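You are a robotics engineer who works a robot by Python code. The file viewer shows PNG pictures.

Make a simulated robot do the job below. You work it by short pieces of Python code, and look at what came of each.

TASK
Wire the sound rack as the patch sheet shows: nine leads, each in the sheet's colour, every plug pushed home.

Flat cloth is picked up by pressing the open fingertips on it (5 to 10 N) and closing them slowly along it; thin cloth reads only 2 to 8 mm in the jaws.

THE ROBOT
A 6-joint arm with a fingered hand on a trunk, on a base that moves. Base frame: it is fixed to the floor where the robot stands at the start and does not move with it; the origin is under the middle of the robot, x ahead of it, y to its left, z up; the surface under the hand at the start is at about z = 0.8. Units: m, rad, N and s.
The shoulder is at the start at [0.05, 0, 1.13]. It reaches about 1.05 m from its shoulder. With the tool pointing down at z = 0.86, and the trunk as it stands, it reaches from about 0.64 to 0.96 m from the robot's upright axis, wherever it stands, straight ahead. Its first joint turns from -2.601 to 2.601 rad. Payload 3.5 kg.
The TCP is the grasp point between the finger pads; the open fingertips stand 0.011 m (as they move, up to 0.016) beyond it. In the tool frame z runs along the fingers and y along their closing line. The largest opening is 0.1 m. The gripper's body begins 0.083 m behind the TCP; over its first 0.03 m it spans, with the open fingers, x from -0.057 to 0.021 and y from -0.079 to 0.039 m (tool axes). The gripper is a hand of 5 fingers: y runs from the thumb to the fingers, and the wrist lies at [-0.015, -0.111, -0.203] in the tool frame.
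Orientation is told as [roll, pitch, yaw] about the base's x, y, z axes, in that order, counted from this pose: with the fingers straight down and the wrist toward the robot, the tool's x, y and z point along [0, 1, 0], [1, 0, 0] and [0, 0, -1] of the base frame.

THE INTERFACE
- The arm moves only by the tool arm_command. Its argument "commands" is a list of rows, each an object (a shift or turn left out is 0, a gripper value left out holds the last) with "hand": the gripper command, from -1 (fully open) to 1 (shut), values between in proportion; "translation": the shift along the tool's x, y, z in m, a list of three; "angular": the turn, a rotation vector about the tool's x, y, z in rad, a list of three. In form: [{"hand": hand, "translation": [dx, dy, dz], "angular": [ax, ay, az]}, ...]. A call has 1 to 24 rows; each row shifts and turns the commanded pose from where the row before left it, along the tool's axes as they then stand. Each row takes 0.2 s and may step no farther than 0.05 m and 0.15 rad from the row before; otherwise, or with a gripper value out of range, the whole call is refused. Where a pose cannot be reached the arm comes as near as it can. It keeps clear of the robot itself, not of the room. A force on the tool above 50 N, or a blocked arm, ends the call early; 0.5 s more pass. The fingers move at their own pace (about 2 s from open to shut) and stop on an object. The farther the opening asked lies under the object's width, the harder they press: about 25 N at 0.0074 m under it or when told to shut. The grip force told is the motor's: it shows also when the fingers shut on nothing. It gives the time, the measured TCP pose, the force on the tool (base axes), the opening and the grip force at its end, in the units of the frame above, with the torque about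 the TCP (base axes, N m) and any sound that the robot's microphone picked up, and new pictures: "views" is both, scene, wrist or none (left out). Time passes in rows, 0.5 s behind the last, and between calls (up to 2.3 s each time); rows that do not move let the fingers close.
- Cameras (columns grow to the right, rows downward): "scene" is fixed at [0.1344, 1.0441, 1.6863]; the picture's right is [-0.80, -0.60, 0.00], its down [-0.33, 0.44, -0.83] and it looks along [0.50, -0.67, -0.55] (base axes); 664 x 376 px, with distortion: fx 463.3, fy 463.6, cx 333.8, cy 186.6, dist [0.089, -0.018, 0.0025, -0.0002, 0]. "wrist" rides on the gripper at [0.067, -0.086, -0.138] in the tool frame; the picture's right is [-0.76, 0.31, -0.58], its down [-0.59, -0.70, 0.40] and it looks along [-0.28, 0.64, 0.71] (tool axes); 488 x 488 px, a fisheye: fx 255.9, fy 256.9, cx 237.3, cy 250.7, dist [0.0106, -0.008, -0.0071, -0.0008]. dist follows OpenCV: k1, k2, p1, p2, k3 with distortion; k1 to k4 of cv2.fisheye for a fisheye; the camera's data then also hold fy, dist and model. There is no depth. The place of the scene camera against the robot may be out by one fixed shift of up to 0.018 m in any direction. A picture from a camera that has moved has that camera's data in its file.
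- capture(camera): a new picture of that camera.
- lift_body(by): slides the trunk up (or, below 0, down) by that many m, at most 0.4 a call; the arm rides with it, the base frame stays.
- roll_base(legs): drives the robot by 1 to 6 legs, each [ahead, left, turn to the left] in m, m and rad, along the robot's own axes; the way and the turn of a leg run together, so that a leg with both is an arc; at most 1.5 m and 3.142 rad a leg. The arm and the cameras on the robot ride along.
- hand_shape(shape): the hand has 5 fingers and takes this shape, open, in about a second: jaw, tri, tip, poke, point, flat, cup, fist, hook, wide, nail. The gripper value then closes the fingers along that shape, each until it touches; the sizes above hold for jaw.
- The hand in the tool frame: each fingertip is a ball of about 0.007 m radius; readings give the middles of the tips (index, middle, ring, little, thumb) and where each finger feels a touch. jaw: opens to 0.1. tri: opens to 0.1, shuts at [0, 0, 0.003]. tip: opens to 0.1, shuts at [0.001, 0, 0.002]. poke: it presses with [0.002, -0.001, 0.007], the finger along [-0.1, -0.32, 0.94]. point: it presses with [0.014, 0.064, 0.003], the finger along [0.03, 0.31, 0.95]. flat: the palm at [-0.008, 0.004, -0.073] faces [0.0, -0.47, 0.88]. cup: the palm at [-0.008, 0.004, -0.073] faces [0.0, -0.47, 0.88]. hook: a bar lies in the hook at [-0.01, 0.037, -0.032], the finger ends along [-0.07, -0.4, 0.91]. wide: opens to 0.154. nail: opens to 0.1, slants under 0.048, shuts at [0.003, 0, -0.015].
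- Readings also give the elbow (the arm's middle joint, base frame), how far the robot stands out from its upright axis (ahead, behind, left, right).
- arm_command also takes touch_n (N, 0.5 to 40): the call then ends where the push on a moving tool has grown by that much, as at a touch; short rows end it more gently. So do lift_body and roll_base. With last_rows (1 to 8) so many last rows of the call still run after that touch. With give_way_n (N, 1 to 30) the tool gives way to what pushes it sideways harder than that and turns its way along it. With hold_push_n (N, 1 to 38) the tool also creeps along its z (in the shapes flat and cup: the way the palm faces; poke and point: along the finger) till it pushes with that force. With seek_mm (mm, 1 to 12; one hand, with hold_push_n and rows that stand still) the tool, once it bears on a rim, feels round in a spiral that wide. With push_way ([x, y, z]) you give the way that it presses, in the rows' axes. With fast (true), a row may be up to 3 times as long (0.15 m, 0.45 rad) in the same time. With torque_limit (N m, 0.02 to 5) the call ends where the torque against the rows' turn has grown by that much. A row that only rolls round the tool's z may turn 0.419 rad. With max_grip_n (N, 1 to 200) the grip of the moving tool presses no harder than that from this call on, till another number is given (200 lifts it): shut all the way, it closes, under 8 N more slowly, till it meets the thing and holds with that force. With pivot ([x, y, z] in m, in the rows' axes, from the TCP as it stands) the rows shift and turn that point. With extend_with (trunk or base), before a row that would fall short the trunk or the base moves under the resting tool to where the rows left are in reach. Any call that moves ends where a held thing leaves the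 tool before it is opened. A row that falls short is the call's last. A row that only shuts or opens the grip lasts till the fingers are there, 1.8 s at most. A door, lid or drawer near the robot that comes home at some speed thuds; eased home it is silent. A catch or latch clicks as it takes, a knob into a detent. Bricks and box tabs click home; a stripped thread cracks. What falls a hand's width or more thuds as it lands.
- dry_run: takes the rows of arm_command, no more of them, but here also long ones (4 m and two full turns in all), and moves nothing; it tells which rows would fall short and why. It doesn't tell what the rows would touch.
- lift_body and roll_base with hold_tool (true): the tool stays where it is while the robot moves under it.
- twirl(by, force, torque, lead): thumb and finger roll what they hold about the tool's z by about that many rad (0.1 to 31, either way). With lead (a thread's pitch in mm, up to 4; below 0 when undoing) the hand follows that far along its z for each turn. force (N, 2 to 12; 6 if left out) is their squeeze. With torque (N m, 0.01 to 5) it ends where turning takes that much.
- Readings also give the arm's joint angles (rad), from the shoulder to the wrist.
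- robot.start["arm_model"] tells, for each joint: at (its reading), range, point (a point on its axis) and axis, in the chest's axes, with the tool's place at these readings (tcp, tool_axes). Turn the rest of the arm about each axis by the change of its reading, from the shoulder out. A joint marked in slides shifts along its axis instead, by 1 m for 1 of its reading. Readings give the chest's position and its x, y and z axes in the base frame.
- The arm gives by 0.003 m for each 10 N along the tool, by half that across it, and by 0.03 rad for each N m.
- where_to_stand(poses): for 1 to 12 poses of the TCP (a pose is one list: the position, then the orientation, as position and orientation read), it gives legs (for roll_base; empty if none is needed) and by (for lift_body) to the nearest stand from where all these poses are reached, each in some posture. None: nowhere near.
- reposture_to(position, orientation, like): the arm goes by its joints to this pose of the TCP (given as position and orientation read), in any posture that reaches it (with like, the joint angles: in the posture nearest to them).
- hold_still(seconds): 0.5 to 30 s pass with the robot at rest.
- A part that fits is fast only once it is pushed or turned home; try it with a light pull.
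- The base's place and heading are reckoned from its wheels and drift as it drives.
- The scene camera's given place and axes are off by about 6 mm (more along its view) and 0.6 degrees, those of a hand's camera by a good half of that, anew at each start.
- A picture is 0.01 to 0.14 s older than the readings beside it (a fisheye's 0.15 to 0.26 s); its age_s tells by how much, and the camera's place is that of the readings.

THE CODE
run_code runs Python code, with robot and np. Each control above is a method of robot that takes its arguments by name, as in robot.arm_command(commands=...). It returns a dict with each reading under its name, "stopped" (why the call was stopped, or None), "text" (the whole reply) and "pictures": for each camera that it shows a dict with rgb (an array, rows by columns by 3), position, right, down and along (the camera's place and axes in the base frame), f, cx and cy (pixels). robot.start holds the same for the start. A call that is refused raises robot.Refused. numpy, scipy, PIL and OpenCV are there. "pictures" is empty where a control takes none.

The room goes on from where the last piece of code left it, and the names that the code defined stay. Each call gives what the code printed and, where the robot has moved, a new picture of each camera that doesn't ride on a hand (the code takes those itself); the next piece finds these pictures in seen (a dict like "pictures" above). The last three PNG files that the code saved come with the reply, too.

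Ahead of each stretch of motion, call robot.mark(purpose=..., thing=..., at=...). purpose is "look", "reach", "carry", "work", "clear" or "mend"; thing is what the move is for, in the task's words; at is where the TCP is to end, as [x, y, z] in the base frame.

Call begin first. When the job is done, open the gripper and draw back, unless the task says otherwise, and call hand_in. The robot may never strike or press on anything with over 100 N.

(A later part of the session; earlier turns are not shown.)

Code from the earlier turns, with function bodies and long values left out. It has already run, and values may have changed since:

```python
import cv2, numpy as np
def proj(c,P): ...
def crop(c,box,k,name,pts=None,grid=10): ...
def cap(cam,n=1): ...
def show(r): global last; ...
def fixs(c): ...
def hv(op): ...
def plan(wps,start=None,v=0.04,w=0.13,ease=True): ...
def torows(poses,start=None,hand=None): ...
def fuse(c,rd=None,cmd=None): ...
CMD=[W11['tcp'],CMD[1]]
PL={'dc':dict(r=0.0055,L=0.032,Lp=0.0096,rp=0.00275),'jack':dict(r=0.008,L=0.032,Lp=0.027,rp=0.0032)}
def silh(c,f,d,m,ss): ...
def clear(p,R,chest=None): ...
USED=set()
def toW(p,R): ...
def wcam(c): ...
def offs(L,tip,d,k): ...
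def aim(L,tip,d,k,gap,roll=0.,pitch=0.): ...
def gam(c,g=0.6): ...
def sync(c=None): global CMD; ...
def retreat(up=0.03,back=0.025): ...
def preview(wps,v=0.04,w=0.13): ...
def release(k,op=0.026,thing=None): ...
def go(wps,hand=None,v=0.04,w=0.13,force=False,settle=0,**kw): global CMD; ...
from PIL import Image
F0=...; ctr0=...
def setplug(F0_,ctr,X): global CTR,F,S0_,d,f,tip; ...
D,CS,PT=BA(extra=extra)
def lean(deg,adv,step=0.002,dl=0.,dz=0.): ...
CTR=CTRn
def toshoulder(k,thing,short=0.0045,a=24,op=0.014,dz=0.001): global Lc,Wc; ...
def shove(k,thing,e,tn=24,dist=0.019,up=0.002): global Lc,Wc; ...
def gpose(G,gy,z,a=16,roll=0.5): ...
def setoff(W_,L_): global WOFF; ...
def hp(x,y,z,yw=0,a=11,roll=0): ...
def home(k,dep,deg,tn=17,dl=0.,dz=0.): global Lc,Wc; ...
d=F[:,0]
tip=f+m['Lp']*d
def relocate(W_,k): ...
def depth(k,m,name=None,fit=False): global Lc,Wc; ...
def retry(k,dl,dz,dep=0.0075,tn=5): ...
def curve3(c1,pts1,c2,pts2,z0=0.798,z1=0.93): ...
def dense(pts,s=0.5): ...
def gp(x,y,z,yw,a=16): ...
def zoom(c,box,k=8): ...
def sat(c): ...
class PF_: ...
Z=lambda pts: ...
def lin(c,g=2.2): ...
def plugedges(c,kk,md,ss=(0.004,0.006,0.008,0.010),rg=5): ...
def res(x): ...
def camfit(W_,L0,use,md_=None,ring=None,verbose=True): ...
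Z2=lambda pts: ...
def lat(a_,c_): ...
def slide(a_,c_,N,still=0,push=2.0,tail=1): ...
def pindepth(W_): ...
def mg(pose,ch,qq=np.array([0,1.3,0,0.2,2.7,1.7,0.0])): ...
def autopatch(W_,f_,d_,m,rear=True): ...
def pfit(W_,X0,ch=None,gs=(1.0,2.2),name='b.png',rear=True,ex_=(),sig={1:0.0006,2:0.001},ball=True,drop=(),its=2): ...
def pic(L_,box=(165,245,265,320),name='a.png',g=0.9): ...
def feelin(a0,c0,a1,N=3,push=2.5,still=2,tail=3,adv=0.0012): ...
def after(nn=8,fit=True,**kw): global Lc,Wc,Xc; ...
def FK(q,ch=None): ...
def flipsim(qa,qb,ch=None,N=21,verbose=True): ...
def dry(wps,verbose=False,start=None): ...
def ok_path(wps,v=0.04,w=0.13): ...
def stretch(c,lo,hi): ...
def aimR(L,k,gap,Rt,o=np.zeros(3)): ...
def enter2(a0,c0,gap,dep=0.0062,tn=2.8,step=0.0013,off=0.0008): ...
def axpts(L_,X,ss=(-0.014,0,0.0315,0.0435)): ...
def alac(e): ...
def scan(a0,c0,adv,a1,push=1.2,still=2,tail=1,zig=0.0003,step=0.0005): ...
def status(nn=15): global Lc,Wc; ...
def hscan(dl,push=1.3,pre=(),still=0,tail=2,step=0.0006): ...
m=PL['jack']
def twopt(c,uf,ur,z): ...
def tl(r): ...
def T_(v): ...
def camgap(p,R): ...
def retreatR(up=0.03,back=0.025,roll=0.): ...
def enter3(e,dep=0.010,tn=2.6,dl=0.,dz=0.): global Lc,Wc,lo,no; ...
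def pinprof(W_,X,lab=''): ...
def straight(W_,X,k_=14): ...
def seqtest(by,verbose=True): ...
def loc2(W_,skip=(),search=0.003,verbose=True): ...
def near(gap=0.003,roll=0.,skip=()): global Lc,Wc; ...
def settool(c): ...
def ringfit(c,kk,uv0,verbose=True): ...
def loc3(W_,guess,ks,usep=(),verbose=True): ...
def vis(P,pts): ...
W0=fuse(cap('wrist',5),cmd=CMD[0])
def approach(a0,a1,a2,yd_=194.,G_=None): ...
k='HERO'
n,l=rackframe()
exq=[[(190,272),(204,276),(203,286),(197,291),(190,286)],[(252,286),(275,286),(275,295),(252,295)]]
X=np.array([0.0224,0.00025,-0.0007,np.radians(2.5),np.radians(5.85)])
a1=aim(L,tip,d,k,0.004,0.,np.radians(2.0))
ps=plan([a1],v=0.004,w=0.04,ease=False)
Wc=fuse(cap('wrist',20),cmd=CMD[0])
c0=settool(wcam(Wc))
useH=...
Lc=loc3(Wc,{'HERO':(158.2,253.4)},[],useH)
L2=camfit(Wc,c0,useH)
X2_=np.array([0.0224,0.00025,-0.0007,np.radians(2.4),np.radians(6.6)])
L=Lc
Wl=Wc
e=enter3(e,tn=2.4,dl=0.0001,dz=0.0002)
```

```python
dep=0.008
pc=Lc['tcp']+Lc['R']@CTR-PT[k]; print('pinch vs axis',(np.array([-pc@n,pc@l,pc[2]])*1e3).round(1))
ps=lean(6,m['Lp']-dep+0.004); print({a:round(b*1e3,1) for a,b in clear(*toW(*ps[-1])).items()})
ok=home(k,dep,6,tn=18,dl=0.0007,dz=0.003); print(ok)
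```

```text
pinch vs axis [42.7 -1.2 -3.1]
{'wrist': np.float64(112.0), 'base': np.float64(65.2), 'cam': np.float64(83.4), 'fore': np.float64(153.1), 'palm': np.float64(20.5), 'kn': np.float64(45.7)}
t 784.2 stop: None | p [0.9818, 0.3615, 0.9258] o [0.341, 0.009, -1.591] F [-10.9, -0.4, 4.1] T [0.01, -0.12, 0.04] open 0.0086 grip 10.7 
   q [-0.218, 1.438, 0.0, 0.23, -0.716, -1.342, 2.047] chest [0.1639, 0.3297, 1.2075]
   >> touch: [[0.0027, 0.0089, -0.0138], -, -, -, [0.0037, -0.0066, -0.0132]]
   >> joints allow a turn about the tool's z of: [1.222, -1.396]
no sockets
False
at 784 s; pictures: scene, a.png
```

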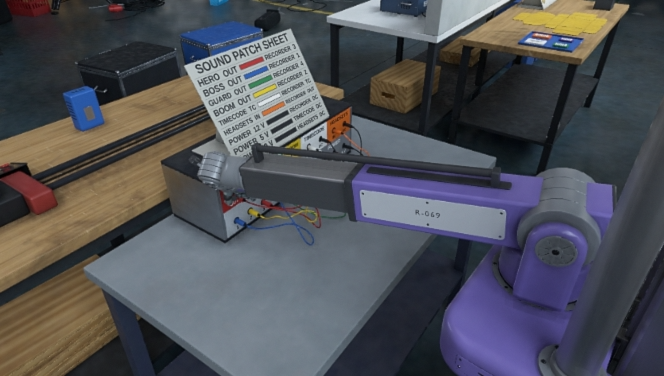

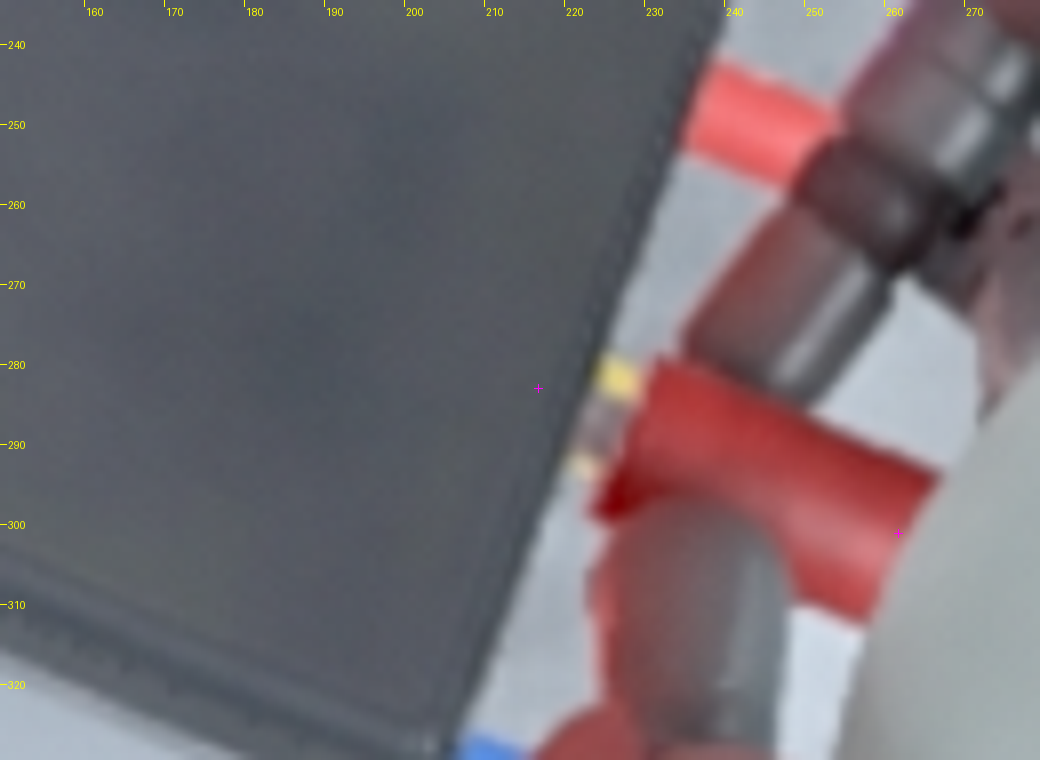

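```python
e=toshoulder(k,'red plug in HERO OUT',short=0.008,a=23,op=0.018,dz=0.001)
```

```text
t 786.0 stop: None | p [0.9822, 0.3616, 0.9257] o [0.337, 0.009, -1.591] F [0.1, -0.4, 1.4] T [0.02, 0.07, 0.02] open 0.0188 grip 0.0 
   q [-0.22, 1.438, 0.0, 0.23, -0.714, -1.344, 2.046] chest [0.1645, 0.3303, 1.2072]
   >> touch: [-, [-0.0115, 0.0036, -0.0276], -, -, -]
   >> joints allow a turn about the tool's z of: [1.222, -1.396]
t 787.6 stop: None | p [0.9517, 0.3625, 0.9247] o [0.4, 0.003, -1.54] F [0.3, -0.4, 0.3] T [0.0, 0.02, 0.0] open 0.0188 grip 0.0 
   q [-0.229, 1.417, 0.0, 0.185, -0.747, -1.257, 2.075] chest [0.1644, 0.3303, 1.2071]
   >> mean force: [-0.25, -0.17, -0.27]
   >> joints allow a turn about the tool's z of: [1.222, -1.222]
no sockets
pinch: back 46.0 left 0.8 up 0.5
at 788 s; pictures: scene, a.png
```

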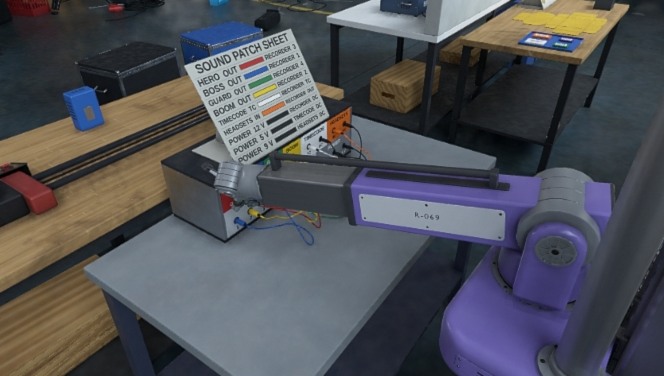

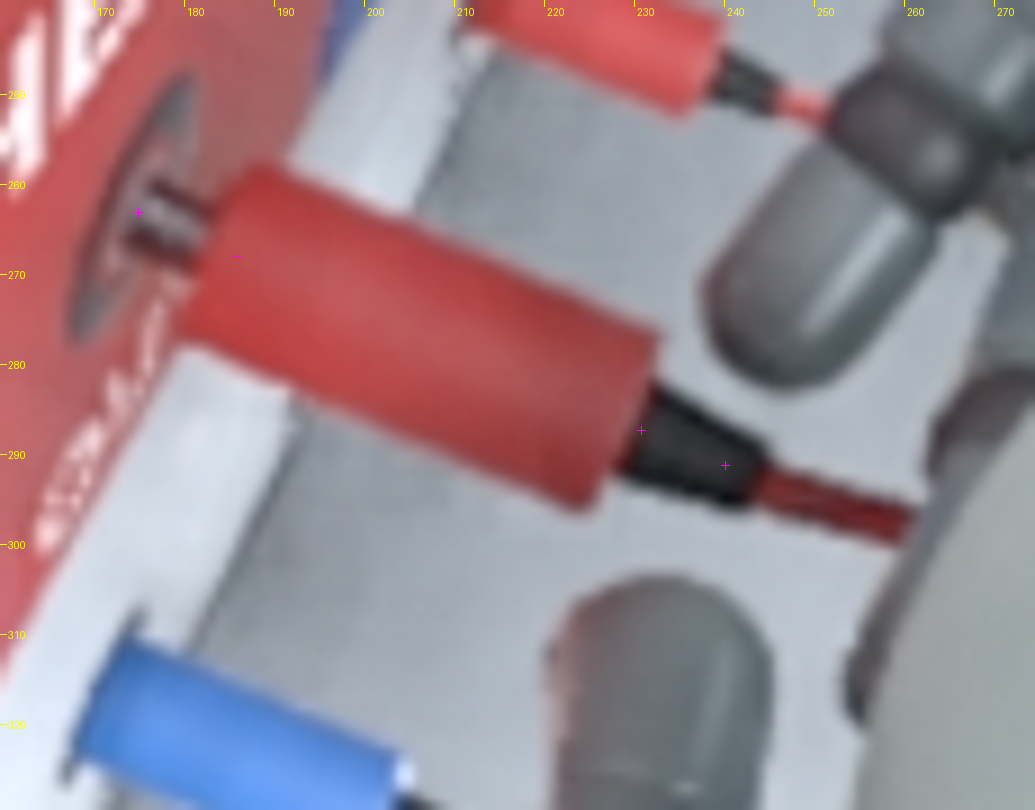

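```python
ok=shove(k,'red plug in HERO OUT',e,tn=24,dist=0.021,up=0.0015); print(ok)
```

```text
t 791.6 stop: stopped in row 12: the force on the tool changed by as much as was asked; the commanded pose now lies on the row's line, as far along as the tool got | p [0.9603, 0.3608, 0.9247] o [0.407, 0.003, -1.552] F [-8.7, -0.1, 1.2] T [0.0, -0.11, -0.06] open 0.001 grip 19.7 
   q [-0.225, 1.419, 0.0, 0.194, -0.749, -1.262, 2.082] chest [0.1643, 0.3301, 1.2087]
   >> touch: [[0.0047, 0.003, -0.0147], -, -, -, [0.0023, -0.004, -0.0161]]
   >> joints allow a turn about the tool's z of: [1.222, -1.222]
   >> heard: snap
   >> stopped in row 12: the force on the tool changed by as much as was asked; the commanded pose now lies on the row's line, as far along as the tool got
no sockets
True
at 792 s; pictures: scene, a.png
```

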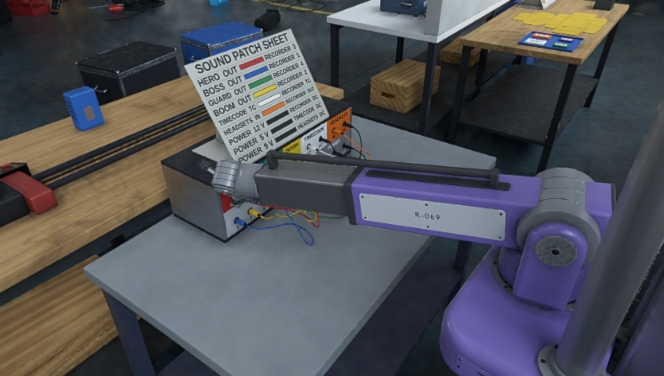

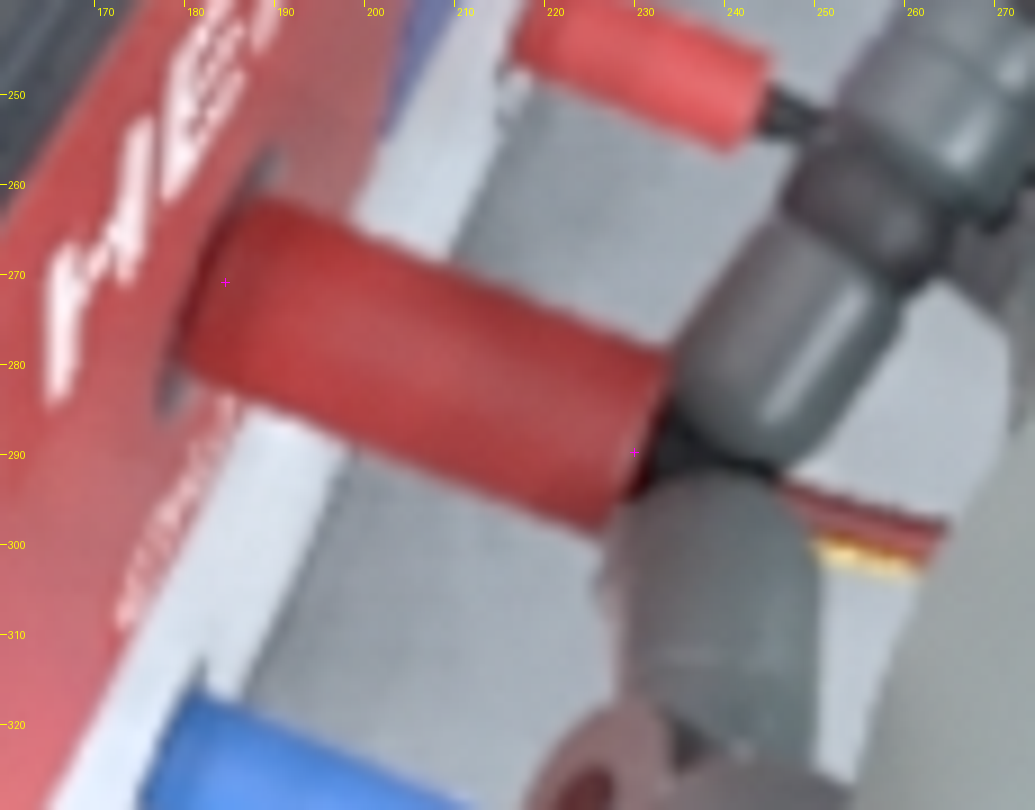

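```python
release(k,op=0.024,thing='red plug in HERO OUT')
wps=[retreat(0.034,0.018),hp(0.82,0.36,1.02,0,20)]
preview(wps); assert ok_path(wps)
robot.mark(purpose='clear',thing='sound rack',at=[float(x) for x in wps[-1][0]])
go(wps[:1]+[hp(0.90,0.365,0.995,0,22),wps[-1]],hand=hv(0.045),settle=2)
We=fuse(cap('wrist',20),cmd=CMD[0]); S=fixs(cap('scene',12))
Image.fromarray(np.clip(gam(We,0.8)['rgb'],0,255).astype(np.uint8)).resize((976,976),Image.BICUBIC).save('b.png')
Image.fromarray(zoom(S,(160,20,400,260),4)).save('a.png')
```

```text
t 792.8 stop: None | p [0.9602, 0.3613, 0.9249] o [0.405, 0.003, -1.542] F [0.5, 0.2, 0.3] T [-0.02, 0.04, 0.0] open 0.024 grip 0.1 
   q [-0.225, 1.419, 0.0, 0.192, -0.749, -1.257, 2.075] chest [0.1649, 0.3301, 1.2071]
   >> joints allow a turn about the tool's z of: [1.222, -1.222]
rows 6 margins [2.3127 0.7752 0.0609 2.1181 0.5699 0.9419] jump 0.04 q [-0.253   1.5411  0.      0.0609 -0.717  -1.4372  2.006 ] {'wrist': 0.176, 'base': 0.132, 'cam': 0.133, 'fore': 0.221, 'palm': 0.084, 'kn': 0.096}
t 794.5 stop: None | p [0.819, 0.3549, 1.0051] o [0.35, -0.004, -1.568] F [-0.3, 0.3, -0.7] T [-0.02, 0.0, 0.01] open 0.0446 grip 0.1 
   q [-0.269, 1.539, 0.0, 0.059, -0.721, -1.435, 2.007] chest [0.1645, 0.3301, 1.2071]
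   >> mean force: [-0.96, -0.22, 0.62]
   >> joints allow a turn about the tool's z of: [1.222, -0.524]
at 795 s; pictures: scene, b.png, a.png
```

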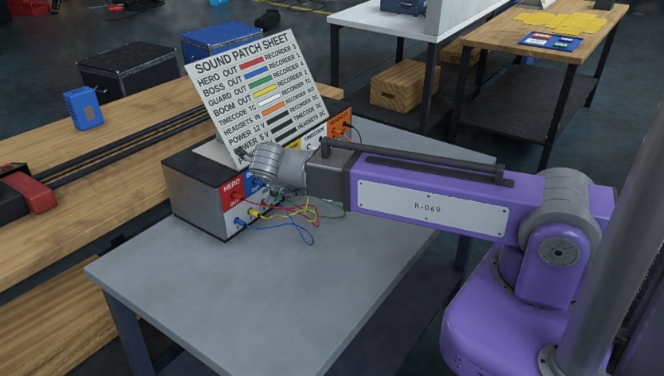

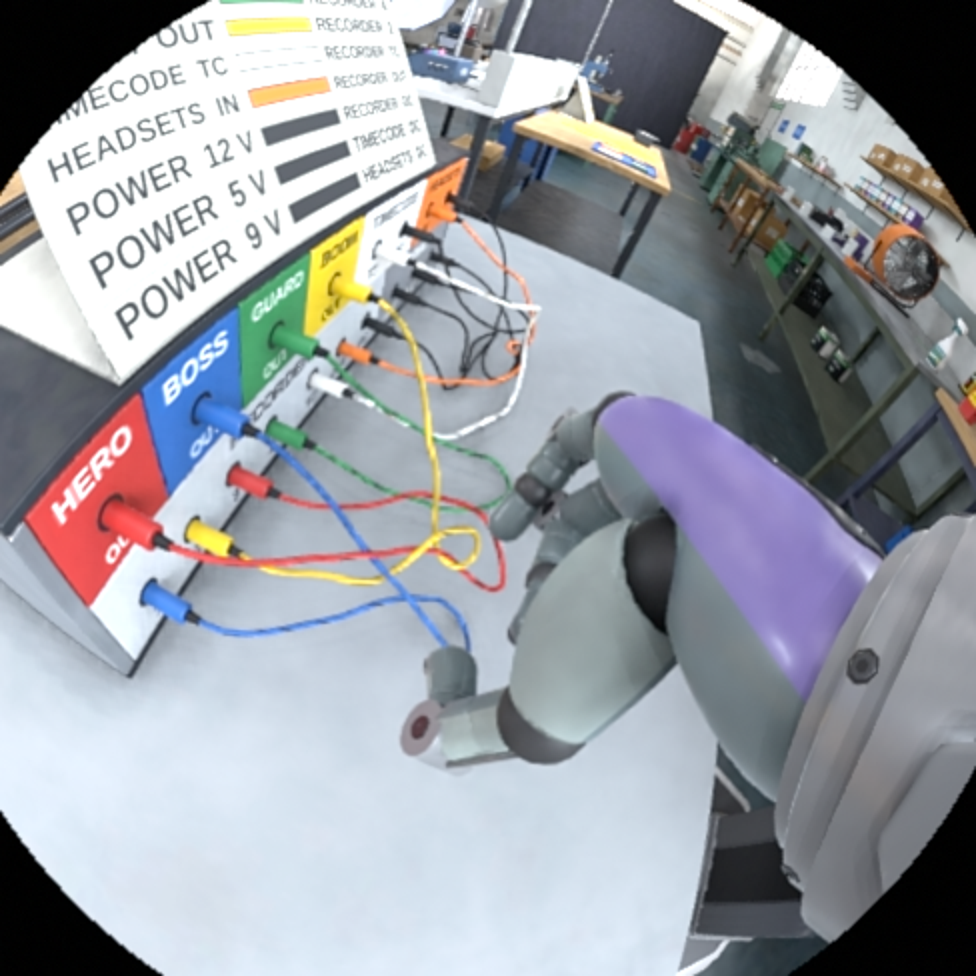

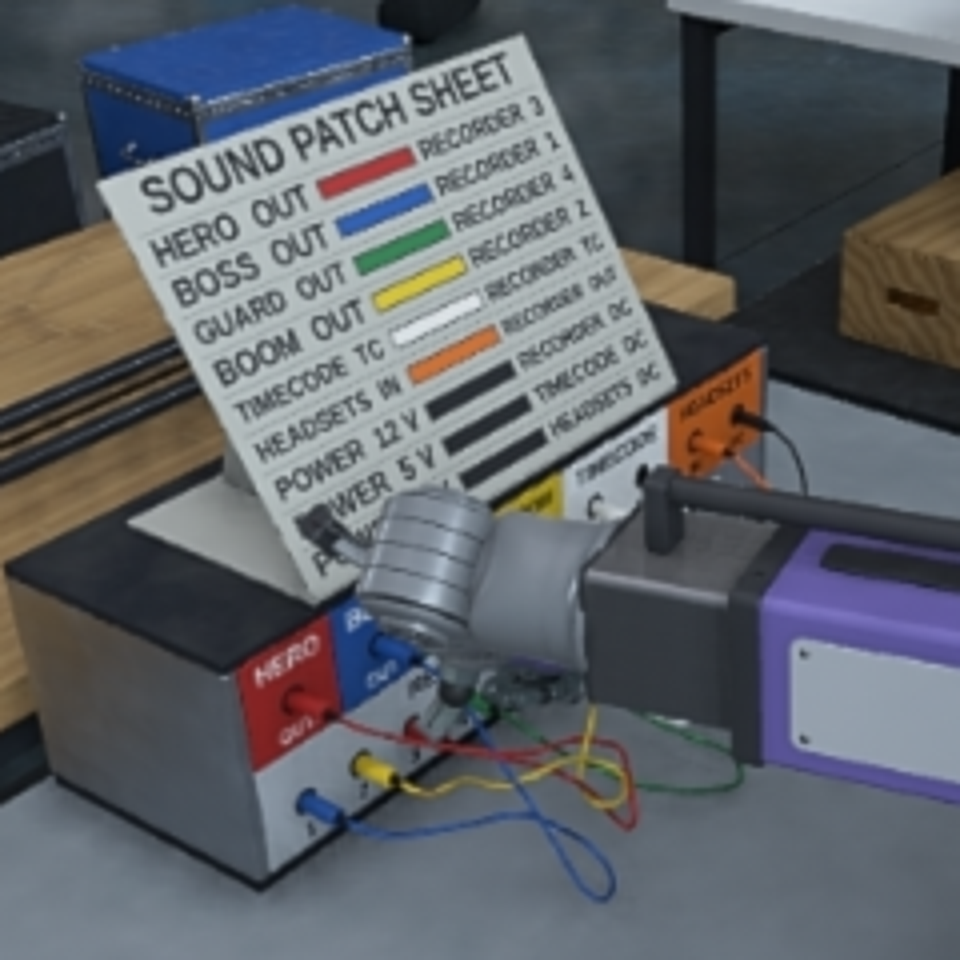

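```python
Le=loc2(We,search=0.005)
ty={q:'jack' for q in ('HERO','BOSS','GUARD','BOOM','R1','R2','R3','R4')}; ty.update({q:'mini' for q in ('T_TC','R_TC','R_OUT','H_IN')}); ty.update({q:'dc' for q in ('T_DC','H_DC','R_DC','P12','Pb','Pc')})
pts=[]
for q,t_ in ty.items():
    a,b=silh(Le,PT[q],n,PL[t_],np.array([0.0,PL[t_]['L']])); pts+=[a[0],b[0],a[1],b[1]]
pts=proj(Le,np.array(pts))
crop(gam(We,0.85),(40,190,170,320),8,'a.png',pts)
crop(gam(We,0.85),(125,85,275,210),8,'b.png',pts)
Image.fromarray(zoom(gam(W0,0.85),(0,180,200,460),4)).save('c.png')
print(sorted(USED),len(USED))
```

```text
locate ['HERO', 'BOSS', 'GUARD', 'BOOM', 'R1', 'R2', 'R3', 'R_TC'] shift mm [ 1.2 -0.1 -0. ] rot deg [ 0.04  0.02 -0.12] max res px 0.27
['BOOM', 'BOSS', 'GUARD', 'HERO', 'H_DC', 'H_IN', 'P12', 'Pb', 'Pc', 'R1', 'R2', 'R3', 'R4', 'R_DC', 'R_OUT', 'R_TC', 'T_DC', 'T_TC'] 18
at 795 s; pictures: a.png, b.png, c.png
```

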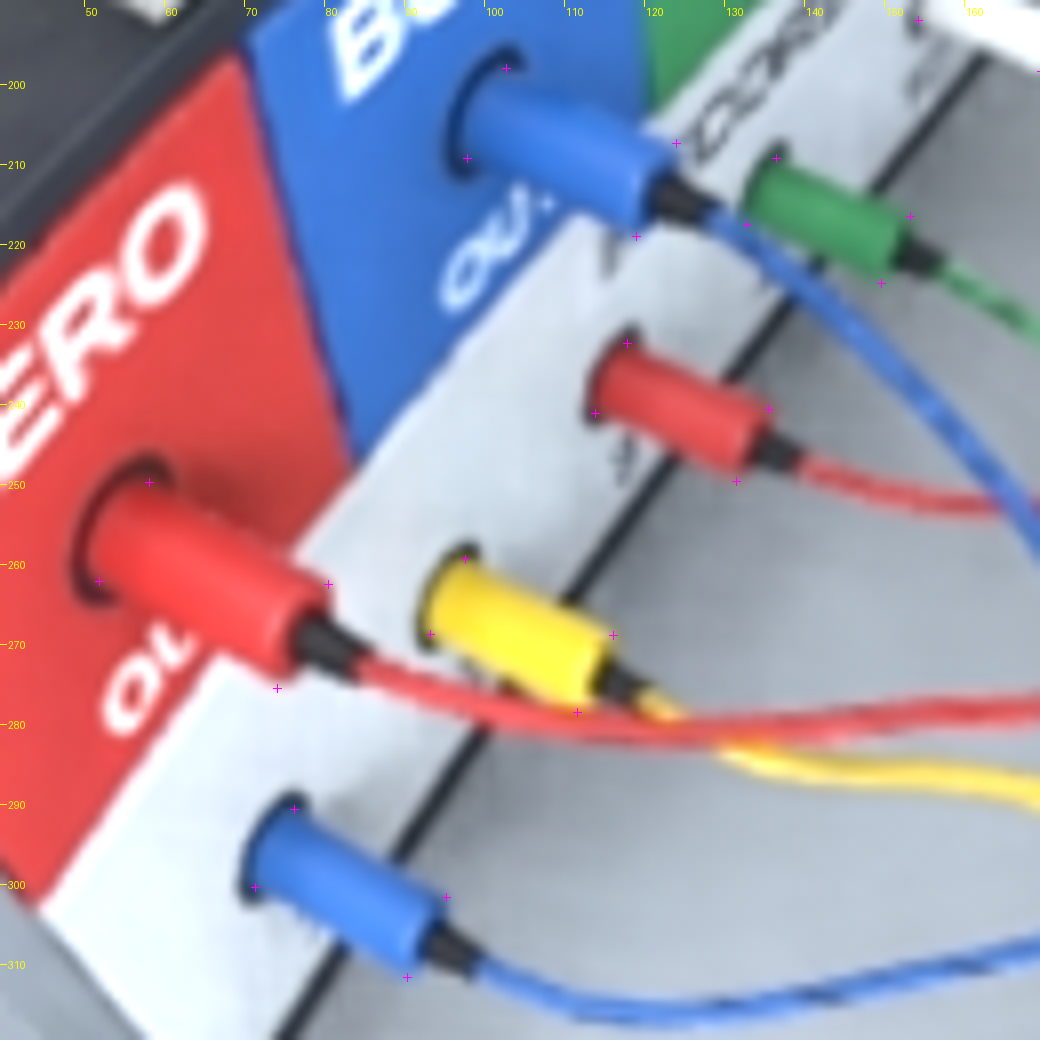

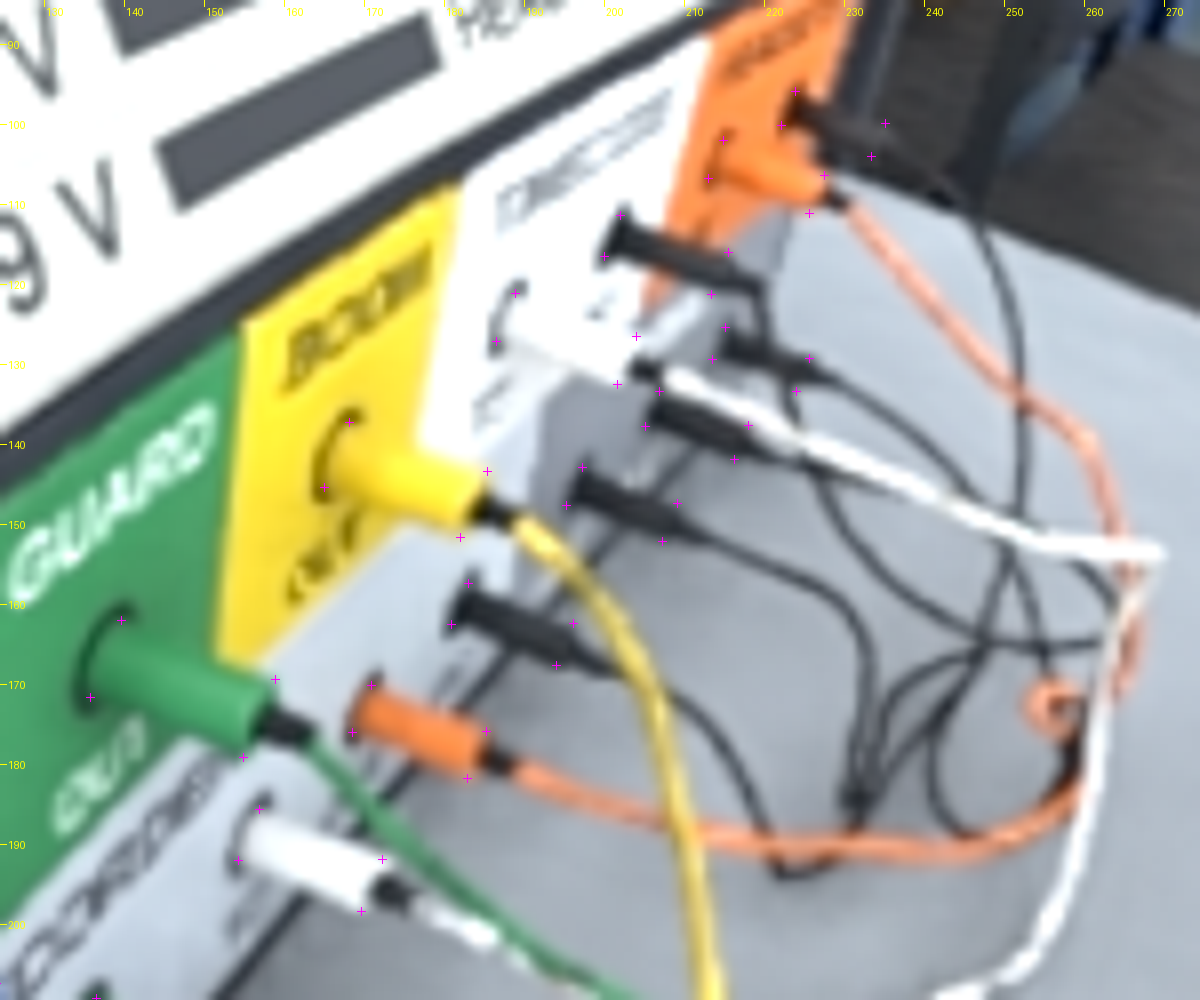

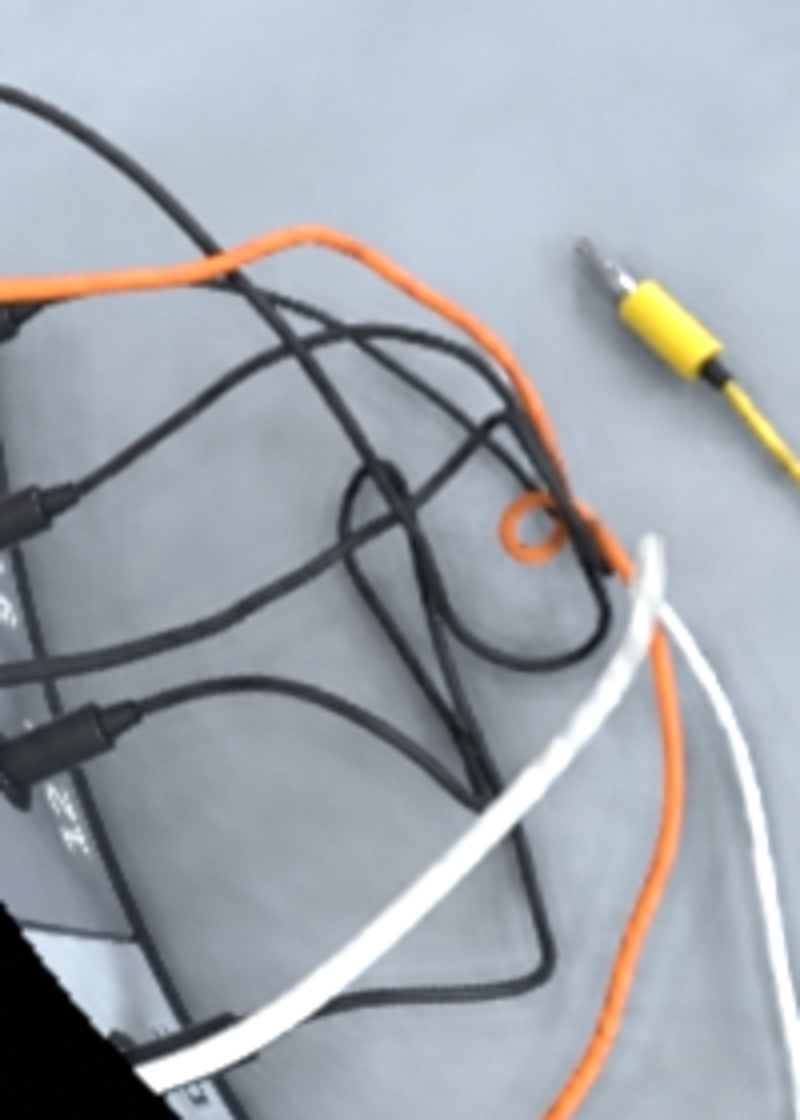

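Request:
hand_in()

```text
Handed in.
```

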